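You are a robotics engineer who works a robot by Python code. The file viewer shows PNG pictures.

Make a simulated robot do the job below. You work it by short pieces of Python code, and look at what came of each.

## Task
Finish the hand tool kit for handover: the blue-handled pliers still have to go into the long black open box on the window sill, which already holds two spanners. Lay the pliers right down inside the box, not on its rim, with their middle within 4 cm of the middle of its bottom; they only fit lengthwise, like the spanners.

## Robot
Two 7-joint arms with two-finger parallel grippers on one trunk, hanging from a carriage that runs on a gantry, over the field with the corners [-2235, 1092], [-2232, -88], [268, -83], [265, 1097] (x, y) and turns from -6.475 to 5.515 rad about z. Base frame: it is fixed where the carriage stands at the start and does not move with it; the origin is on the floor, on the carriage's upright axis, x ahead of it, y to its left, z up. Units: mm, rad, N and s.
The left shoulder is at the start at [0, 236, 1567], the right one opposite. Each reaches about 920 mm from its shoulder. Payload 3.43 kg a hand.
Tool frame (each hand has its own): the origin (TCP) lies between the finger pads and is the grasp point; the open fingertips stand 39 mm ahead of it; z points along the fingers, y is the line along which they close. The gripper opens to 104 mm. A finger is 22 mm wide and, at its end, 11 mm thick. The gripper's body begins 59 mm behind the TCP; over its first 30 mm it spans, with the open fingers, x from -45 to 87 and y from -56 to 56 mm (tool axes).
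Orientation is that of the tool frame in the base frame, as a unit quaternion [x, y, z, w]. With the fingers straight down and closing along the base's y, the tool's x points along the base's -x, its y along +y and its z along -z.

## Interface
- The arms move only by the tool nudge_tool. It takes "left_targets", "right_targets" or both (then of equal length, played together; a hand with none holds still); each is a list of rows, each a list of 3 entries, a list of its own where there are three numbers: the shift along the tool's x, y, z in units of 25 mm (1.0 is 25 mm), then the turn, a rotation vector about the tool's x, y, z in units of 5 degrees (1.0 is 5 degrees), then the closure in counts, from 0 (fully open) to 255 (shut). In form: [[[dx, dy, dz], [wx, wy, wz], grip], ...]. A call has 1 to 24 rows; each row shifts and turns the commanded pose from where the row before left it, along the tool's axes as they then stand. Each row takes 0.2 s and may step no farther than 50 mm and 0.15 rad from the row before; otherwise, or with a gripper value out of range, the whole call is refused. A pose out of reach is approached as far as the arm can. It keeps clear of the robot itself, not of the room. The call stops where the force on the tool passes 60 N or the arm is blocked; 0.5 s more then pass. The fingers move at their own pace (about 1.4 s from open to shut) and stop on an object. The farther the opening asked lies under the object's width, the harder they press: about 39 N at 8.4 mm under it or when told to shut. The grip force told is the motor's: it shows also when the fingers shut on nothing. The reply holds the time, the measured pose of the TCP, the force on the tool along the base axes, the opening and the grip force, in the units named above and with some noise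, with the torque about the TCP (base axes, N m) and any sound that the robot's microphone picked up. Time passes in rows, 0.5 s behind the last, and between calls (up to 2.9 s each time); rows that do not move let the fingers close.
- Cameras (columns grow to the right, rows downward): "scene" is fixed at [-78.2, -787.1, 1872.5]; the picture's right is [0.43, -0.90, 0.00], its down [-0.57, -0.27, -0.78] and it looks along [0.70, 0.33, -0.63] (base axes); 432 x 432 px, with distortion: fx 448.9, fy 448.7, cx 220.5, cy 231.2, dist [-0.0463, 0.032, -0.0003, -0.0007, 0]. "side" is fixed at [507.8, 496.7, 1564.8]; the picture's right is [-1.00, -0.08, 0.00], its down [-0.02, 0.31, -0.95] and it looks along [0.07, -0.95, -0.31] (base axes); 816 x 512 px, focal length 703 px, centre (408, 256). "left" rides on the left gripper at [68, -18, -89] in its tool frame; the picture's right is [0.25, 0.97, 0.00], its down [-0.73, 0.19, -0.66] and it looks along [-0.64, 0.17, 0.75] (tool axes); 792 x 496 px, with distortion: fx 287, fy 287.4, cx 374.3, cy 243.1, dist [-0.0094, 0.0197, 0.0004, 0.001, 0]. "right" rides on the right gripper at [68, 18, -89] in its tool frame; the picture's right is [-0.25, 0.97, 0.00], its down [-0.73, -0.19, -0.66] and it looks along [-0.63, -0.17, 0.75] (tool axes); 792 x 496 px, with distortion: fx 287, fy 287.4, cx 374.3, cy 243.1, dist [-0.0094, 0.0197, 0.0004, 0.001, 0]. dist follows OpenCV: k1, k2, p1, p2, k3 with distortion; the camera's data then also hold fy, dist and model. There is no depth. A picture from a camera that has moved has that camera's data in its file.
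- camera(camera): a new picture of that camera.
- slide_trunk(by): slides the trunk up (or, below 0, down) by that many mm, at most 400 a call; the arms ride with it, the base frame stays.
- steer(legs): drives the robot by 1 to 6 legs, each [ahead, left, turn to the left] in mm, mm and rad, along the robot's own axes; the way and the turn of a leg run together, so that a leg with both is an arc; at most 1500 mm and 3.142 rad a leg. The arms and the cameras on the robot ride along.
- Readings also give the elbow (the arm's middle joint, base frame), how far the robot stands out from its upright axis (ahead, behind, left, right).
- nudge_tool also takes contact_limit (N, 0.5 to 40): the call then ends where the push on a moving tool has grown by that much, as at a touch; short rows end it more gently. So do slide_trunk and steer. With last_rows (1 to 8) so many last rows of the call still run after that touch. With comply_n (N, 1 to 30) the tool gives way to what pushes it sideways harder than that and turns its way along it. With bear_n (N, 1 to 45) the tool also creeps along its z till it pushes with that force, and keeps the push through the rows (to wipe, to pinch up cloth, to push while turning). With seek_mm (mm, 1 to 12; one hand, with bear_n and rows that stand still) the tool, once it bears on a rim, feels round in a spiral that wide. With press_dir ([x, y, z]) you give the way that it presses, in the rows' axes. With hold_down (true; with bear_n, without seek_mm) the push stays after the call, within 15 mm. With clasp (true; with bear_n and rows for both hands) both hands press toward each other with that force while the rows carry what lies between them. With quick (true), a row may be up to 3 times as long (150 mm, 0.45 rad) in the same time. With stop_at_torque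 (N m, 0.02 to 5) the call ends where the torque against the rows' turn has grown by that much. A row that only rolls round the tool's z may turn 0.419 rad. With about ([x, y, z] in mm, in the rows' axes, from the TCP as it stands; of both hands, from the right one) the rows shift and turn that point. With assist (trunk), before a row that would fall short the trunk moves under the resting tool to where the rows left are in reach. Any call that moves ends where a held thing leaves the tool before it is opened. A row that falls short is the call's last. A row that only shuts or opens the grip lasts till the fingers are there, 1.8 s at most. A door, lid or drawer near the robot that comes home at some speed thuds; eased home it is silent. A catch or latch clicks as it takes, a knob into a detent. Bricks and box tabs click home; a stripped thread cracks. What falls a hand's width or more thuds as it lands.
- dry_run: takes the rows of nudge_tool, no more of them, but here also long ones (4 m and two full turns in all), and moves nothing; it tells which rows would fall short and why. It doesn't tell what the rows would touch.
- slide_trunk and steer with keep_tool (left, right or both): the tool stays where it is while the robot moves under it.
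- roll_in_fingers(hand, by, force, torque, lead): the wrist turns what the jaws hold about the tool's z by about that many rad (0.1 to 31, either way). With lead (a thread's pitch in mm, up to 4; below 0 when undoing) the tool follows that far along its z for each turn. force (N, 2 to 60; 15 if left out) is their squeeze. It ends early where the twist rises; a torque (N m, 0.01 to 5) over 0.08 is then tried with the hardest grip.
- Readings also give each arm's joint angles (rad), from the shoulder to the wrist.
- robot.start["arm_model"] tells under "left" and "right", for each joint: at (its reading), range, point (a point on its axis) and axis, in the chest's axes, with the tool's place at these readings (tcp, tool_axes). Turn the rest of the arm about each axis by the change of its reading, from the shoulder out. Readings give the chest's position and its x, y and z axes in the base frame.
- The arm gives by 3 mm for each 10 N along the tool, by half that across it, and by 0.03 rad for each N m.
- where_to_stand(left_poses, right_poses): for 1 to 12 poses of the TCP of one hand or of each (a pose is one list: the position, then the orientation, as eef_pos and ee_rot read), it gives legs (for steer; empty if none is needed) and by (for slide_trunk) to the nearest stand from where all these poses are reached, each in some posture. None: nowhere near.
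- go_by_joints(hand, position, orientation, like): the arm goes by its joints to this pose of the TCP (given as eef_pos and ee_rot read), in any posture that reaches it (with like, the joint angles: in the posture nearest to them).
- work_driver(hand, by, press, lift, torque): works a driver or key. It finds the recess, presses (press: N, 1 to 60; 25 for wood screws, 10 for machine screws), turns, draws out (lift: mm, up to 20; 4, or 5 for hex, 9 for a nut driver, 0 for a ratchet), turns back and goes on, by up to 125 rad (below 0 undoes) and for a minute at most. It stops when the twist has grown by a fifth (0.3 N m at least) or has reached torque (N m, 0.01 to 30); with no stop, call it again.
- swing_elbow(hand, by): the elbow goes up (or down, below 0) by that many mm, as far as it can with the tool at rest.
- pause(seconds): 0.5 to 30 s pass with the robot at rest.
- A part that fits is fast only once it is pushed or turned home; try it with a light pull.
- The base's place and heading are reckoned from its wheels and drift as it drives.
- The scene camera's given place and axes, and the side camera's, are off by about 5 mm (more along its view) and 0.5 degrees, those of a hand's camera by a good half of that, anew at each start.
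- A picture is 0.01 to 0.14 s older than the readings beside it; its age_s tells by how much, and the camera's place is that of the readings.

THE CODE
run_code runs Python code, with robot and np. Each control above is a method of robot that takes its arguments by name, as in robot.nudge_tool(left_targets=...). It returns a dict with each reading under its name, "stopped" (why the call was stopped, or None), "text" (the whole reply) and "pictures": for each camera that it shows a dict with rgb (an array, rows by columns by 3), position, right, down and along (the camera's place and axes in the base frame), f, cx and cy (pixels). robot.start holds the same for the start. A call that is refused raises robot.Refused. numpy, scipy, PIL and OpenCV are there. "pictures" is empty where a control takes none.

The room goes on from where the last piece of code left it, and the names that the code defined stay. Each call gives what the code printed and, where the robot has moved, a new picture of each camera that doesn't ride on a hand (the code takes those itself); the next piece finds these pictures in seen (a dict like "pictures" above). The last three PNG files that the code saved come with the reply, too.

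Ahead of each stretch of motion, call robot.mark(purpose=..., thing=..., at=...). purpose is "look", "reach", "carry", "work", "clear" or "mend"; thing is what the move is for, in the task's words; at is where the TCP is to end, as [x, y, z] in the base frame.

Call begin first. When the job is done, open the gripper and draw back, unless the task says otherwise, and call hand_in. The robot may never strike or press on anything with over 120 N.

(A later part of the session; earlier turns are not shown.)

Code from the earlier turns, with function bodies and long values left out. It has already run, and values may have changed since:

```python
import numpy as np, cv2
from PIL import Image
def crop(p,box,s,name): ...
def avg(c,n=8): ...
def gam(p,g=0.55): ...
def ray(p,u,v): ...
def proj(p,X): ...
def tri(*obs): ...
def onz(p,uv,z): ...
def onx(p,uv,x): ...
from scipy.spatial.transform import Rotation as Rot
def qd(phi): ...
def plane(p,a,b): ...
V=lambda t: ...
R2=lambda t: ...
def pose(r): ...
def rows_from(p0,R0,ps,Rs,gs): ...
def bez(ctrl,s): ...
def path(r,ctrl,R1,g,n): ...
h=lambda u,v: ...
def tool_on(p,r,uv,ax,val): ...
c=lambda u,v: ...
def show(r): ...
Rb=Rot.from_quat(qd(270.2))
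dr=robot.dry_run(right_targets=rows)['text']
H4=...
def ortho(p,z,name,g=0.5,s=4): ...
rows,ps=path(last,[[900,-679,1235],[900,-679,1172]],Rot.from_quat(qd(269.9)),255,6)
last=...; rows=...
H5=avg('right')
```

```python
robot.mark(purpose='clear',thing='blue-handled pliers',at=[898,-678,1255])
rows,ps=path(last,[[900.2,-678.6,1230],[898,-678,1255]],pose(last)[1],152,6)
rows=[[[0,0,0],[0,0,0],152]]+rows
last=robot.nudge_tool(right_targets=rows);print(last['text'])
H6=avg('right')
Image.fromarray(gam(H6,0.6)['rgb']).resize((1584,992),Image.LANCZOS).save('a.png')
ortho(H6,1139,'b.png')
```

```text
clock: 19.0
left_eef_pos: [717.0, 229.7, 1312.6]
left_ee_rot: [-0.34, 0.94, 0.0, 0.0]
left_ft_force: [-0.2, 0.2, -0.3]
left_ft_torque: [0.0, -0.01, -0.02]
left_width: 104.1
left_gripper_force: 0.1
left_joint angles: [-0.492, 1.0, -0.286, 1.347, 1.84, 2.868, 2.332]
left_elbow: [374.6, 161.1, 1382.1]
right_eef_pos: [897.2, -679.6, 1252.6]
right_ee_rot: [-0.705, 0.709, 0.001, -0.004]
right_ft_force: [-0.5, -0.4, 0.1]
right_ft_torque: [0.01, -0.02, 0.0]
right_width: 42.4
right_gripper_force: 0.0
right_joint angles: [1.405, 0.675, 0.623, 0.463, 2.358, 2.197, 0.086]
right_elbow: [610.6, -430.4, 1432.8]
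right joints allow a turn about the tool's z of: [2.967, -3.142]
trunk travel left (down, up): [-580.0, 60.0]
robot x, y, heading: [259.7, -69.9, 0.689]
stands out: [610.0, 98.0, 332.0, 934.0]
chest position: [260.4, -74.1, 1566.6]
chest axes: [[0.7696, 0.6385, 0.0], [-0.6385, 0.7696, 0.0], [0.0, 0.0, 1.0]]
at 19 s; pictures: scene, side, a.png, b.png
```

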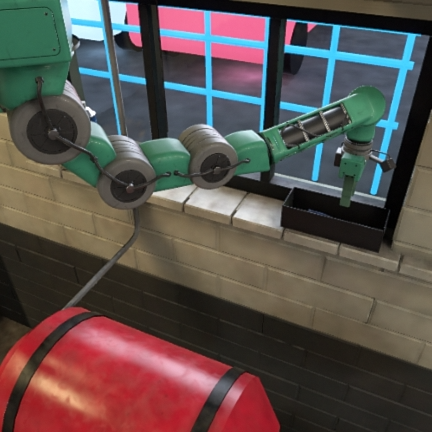

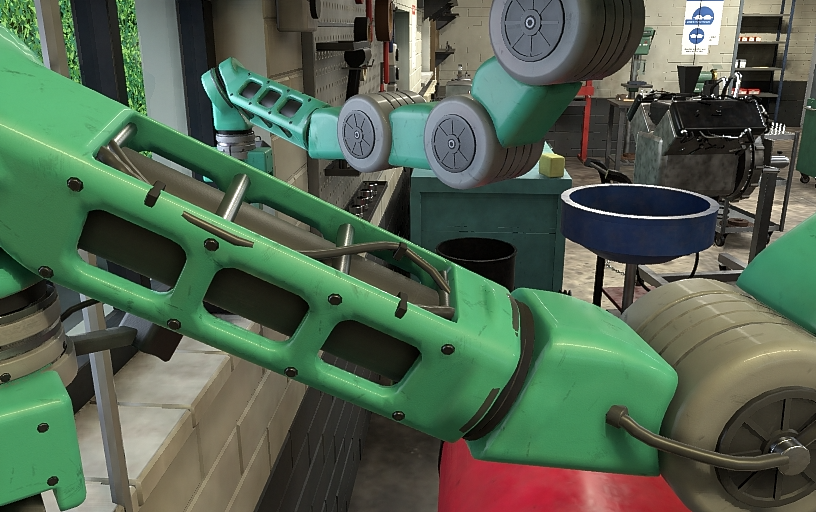

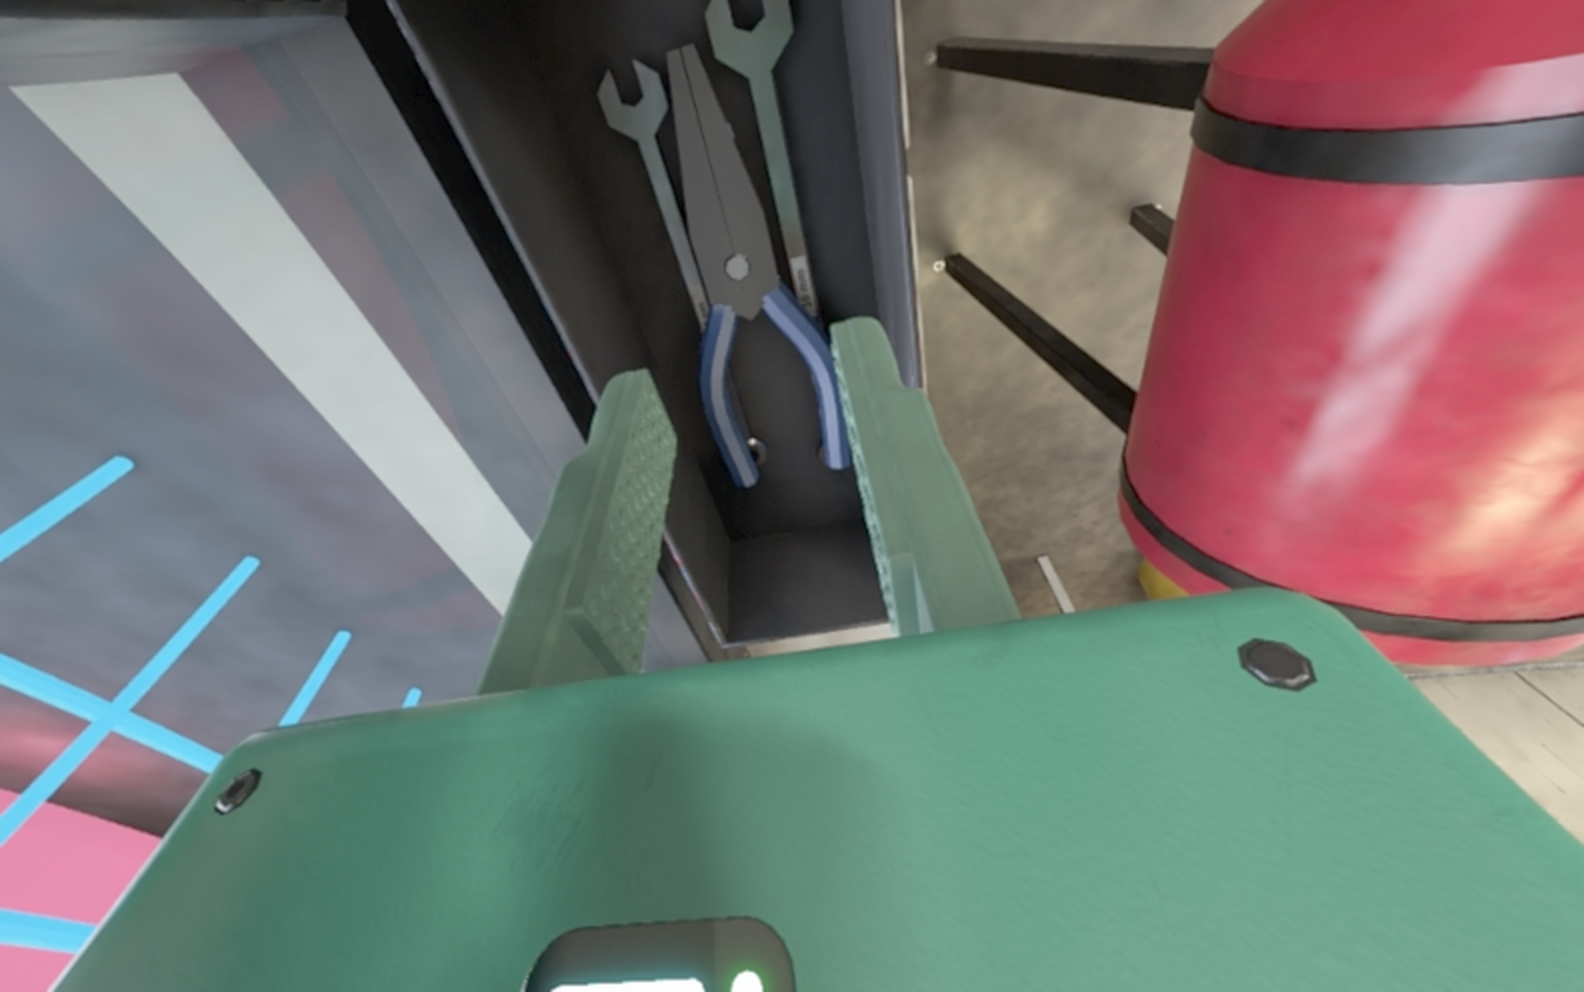

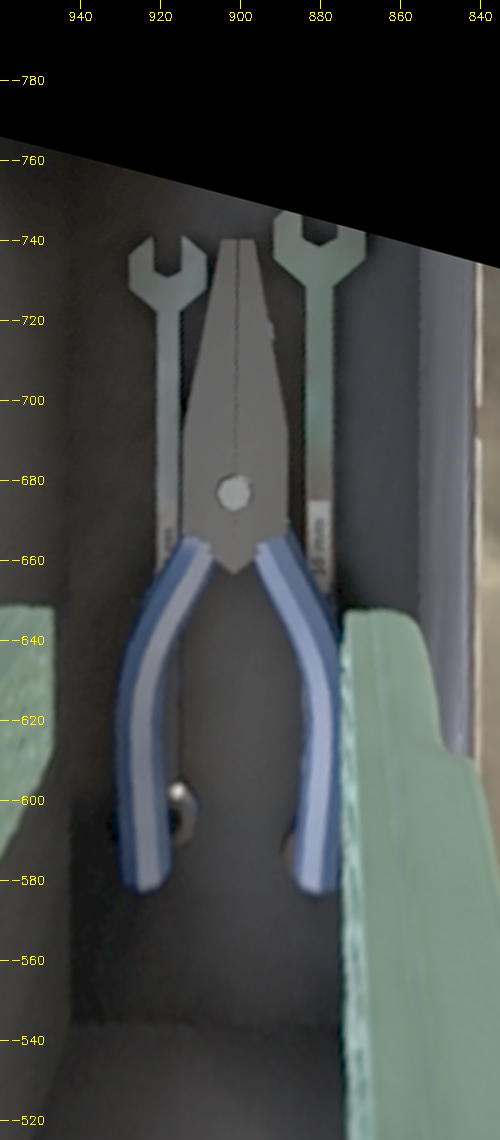

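```python
rows,ps=path(last,[[870,-665,1290],[740,-570,1300]],pose(last)[1],0,8)
dr=robot.dry_run(right_targets=rows)['text'];print(dr)
if 'every row is in reach' in dr:
    robot.mark(purpose='clear',thing='long black open box',at=[740,-570,1300])
    last=robot.nudge_tool(right_targets=rows);show(last)
S7=avg('scene')
crop(gam(S7),(265,170,405,270),9,'c.png')
```

```text
every row is in reach
None {'clock': 21.0, 'right_eef_pos': [740.0, -567.8, 1299.2], 'right_ee_rot': [-0.705, 0.71, -0.002, -0.001], 'right_ft_force': [0.0, -0.4, 0.6], 'right_ft_torque': [0.04, 0.0, 0.01], 'right_width': 104.0, 'right_gripper_force': 0.1} []
at 21 s; pictures: scene, side, c.png
```

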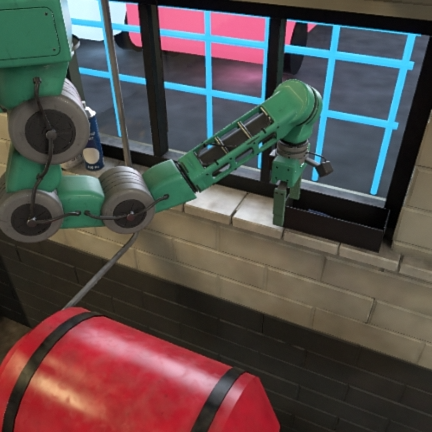

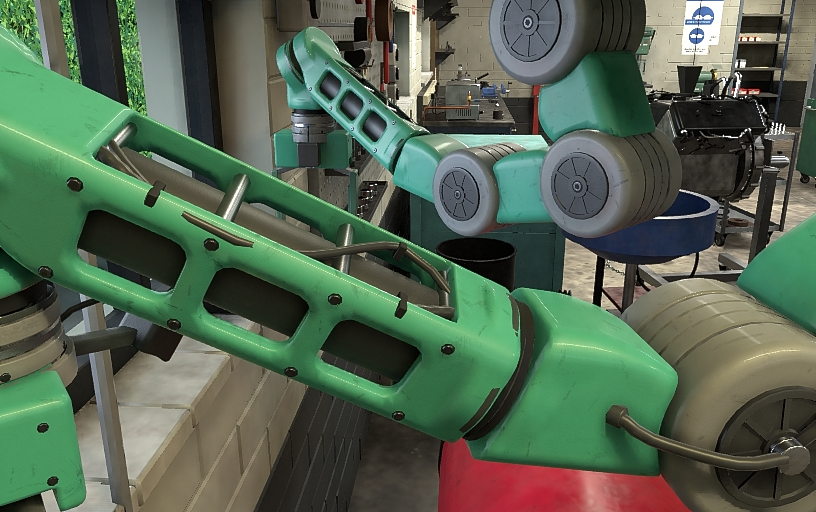

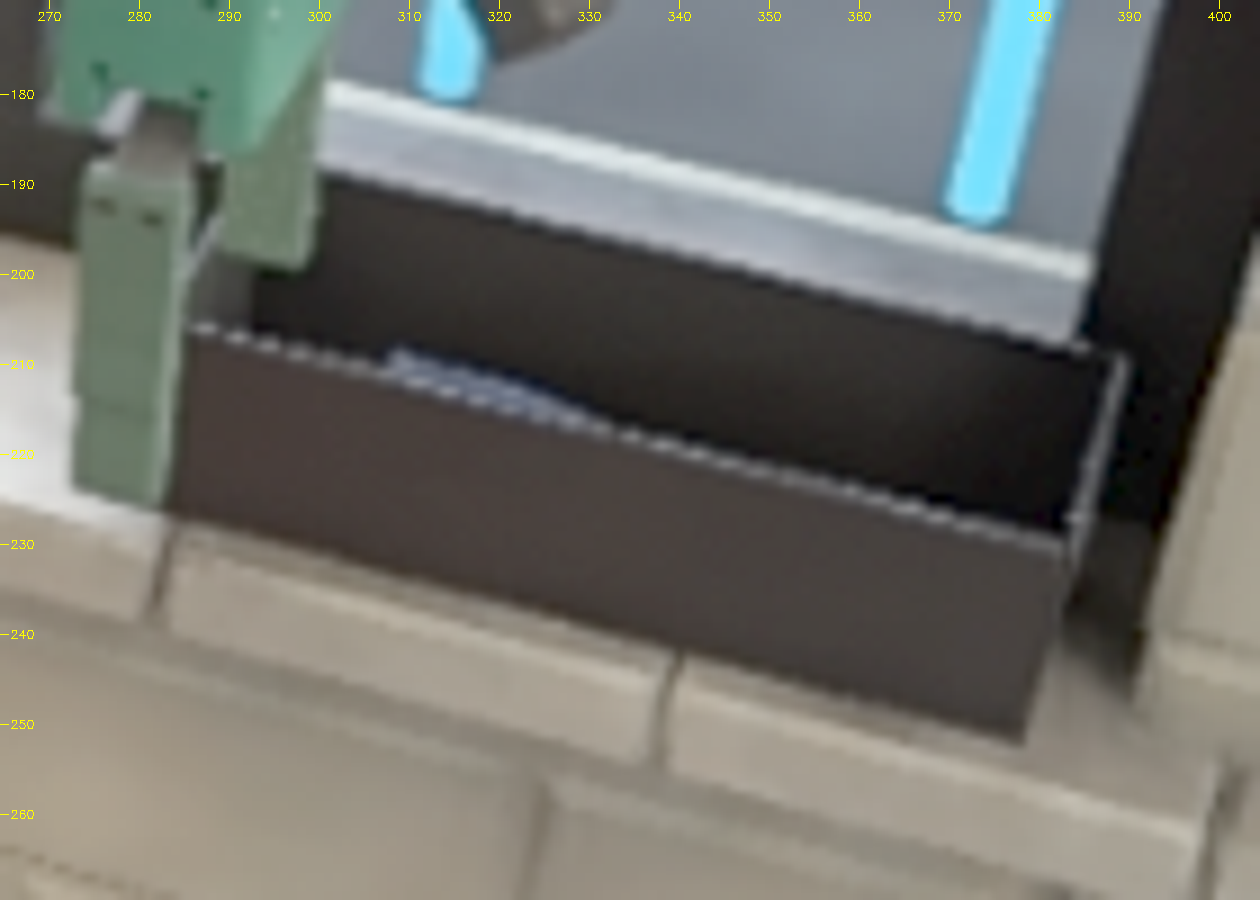

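Request:
hand_in()

```text
Handed in.
```

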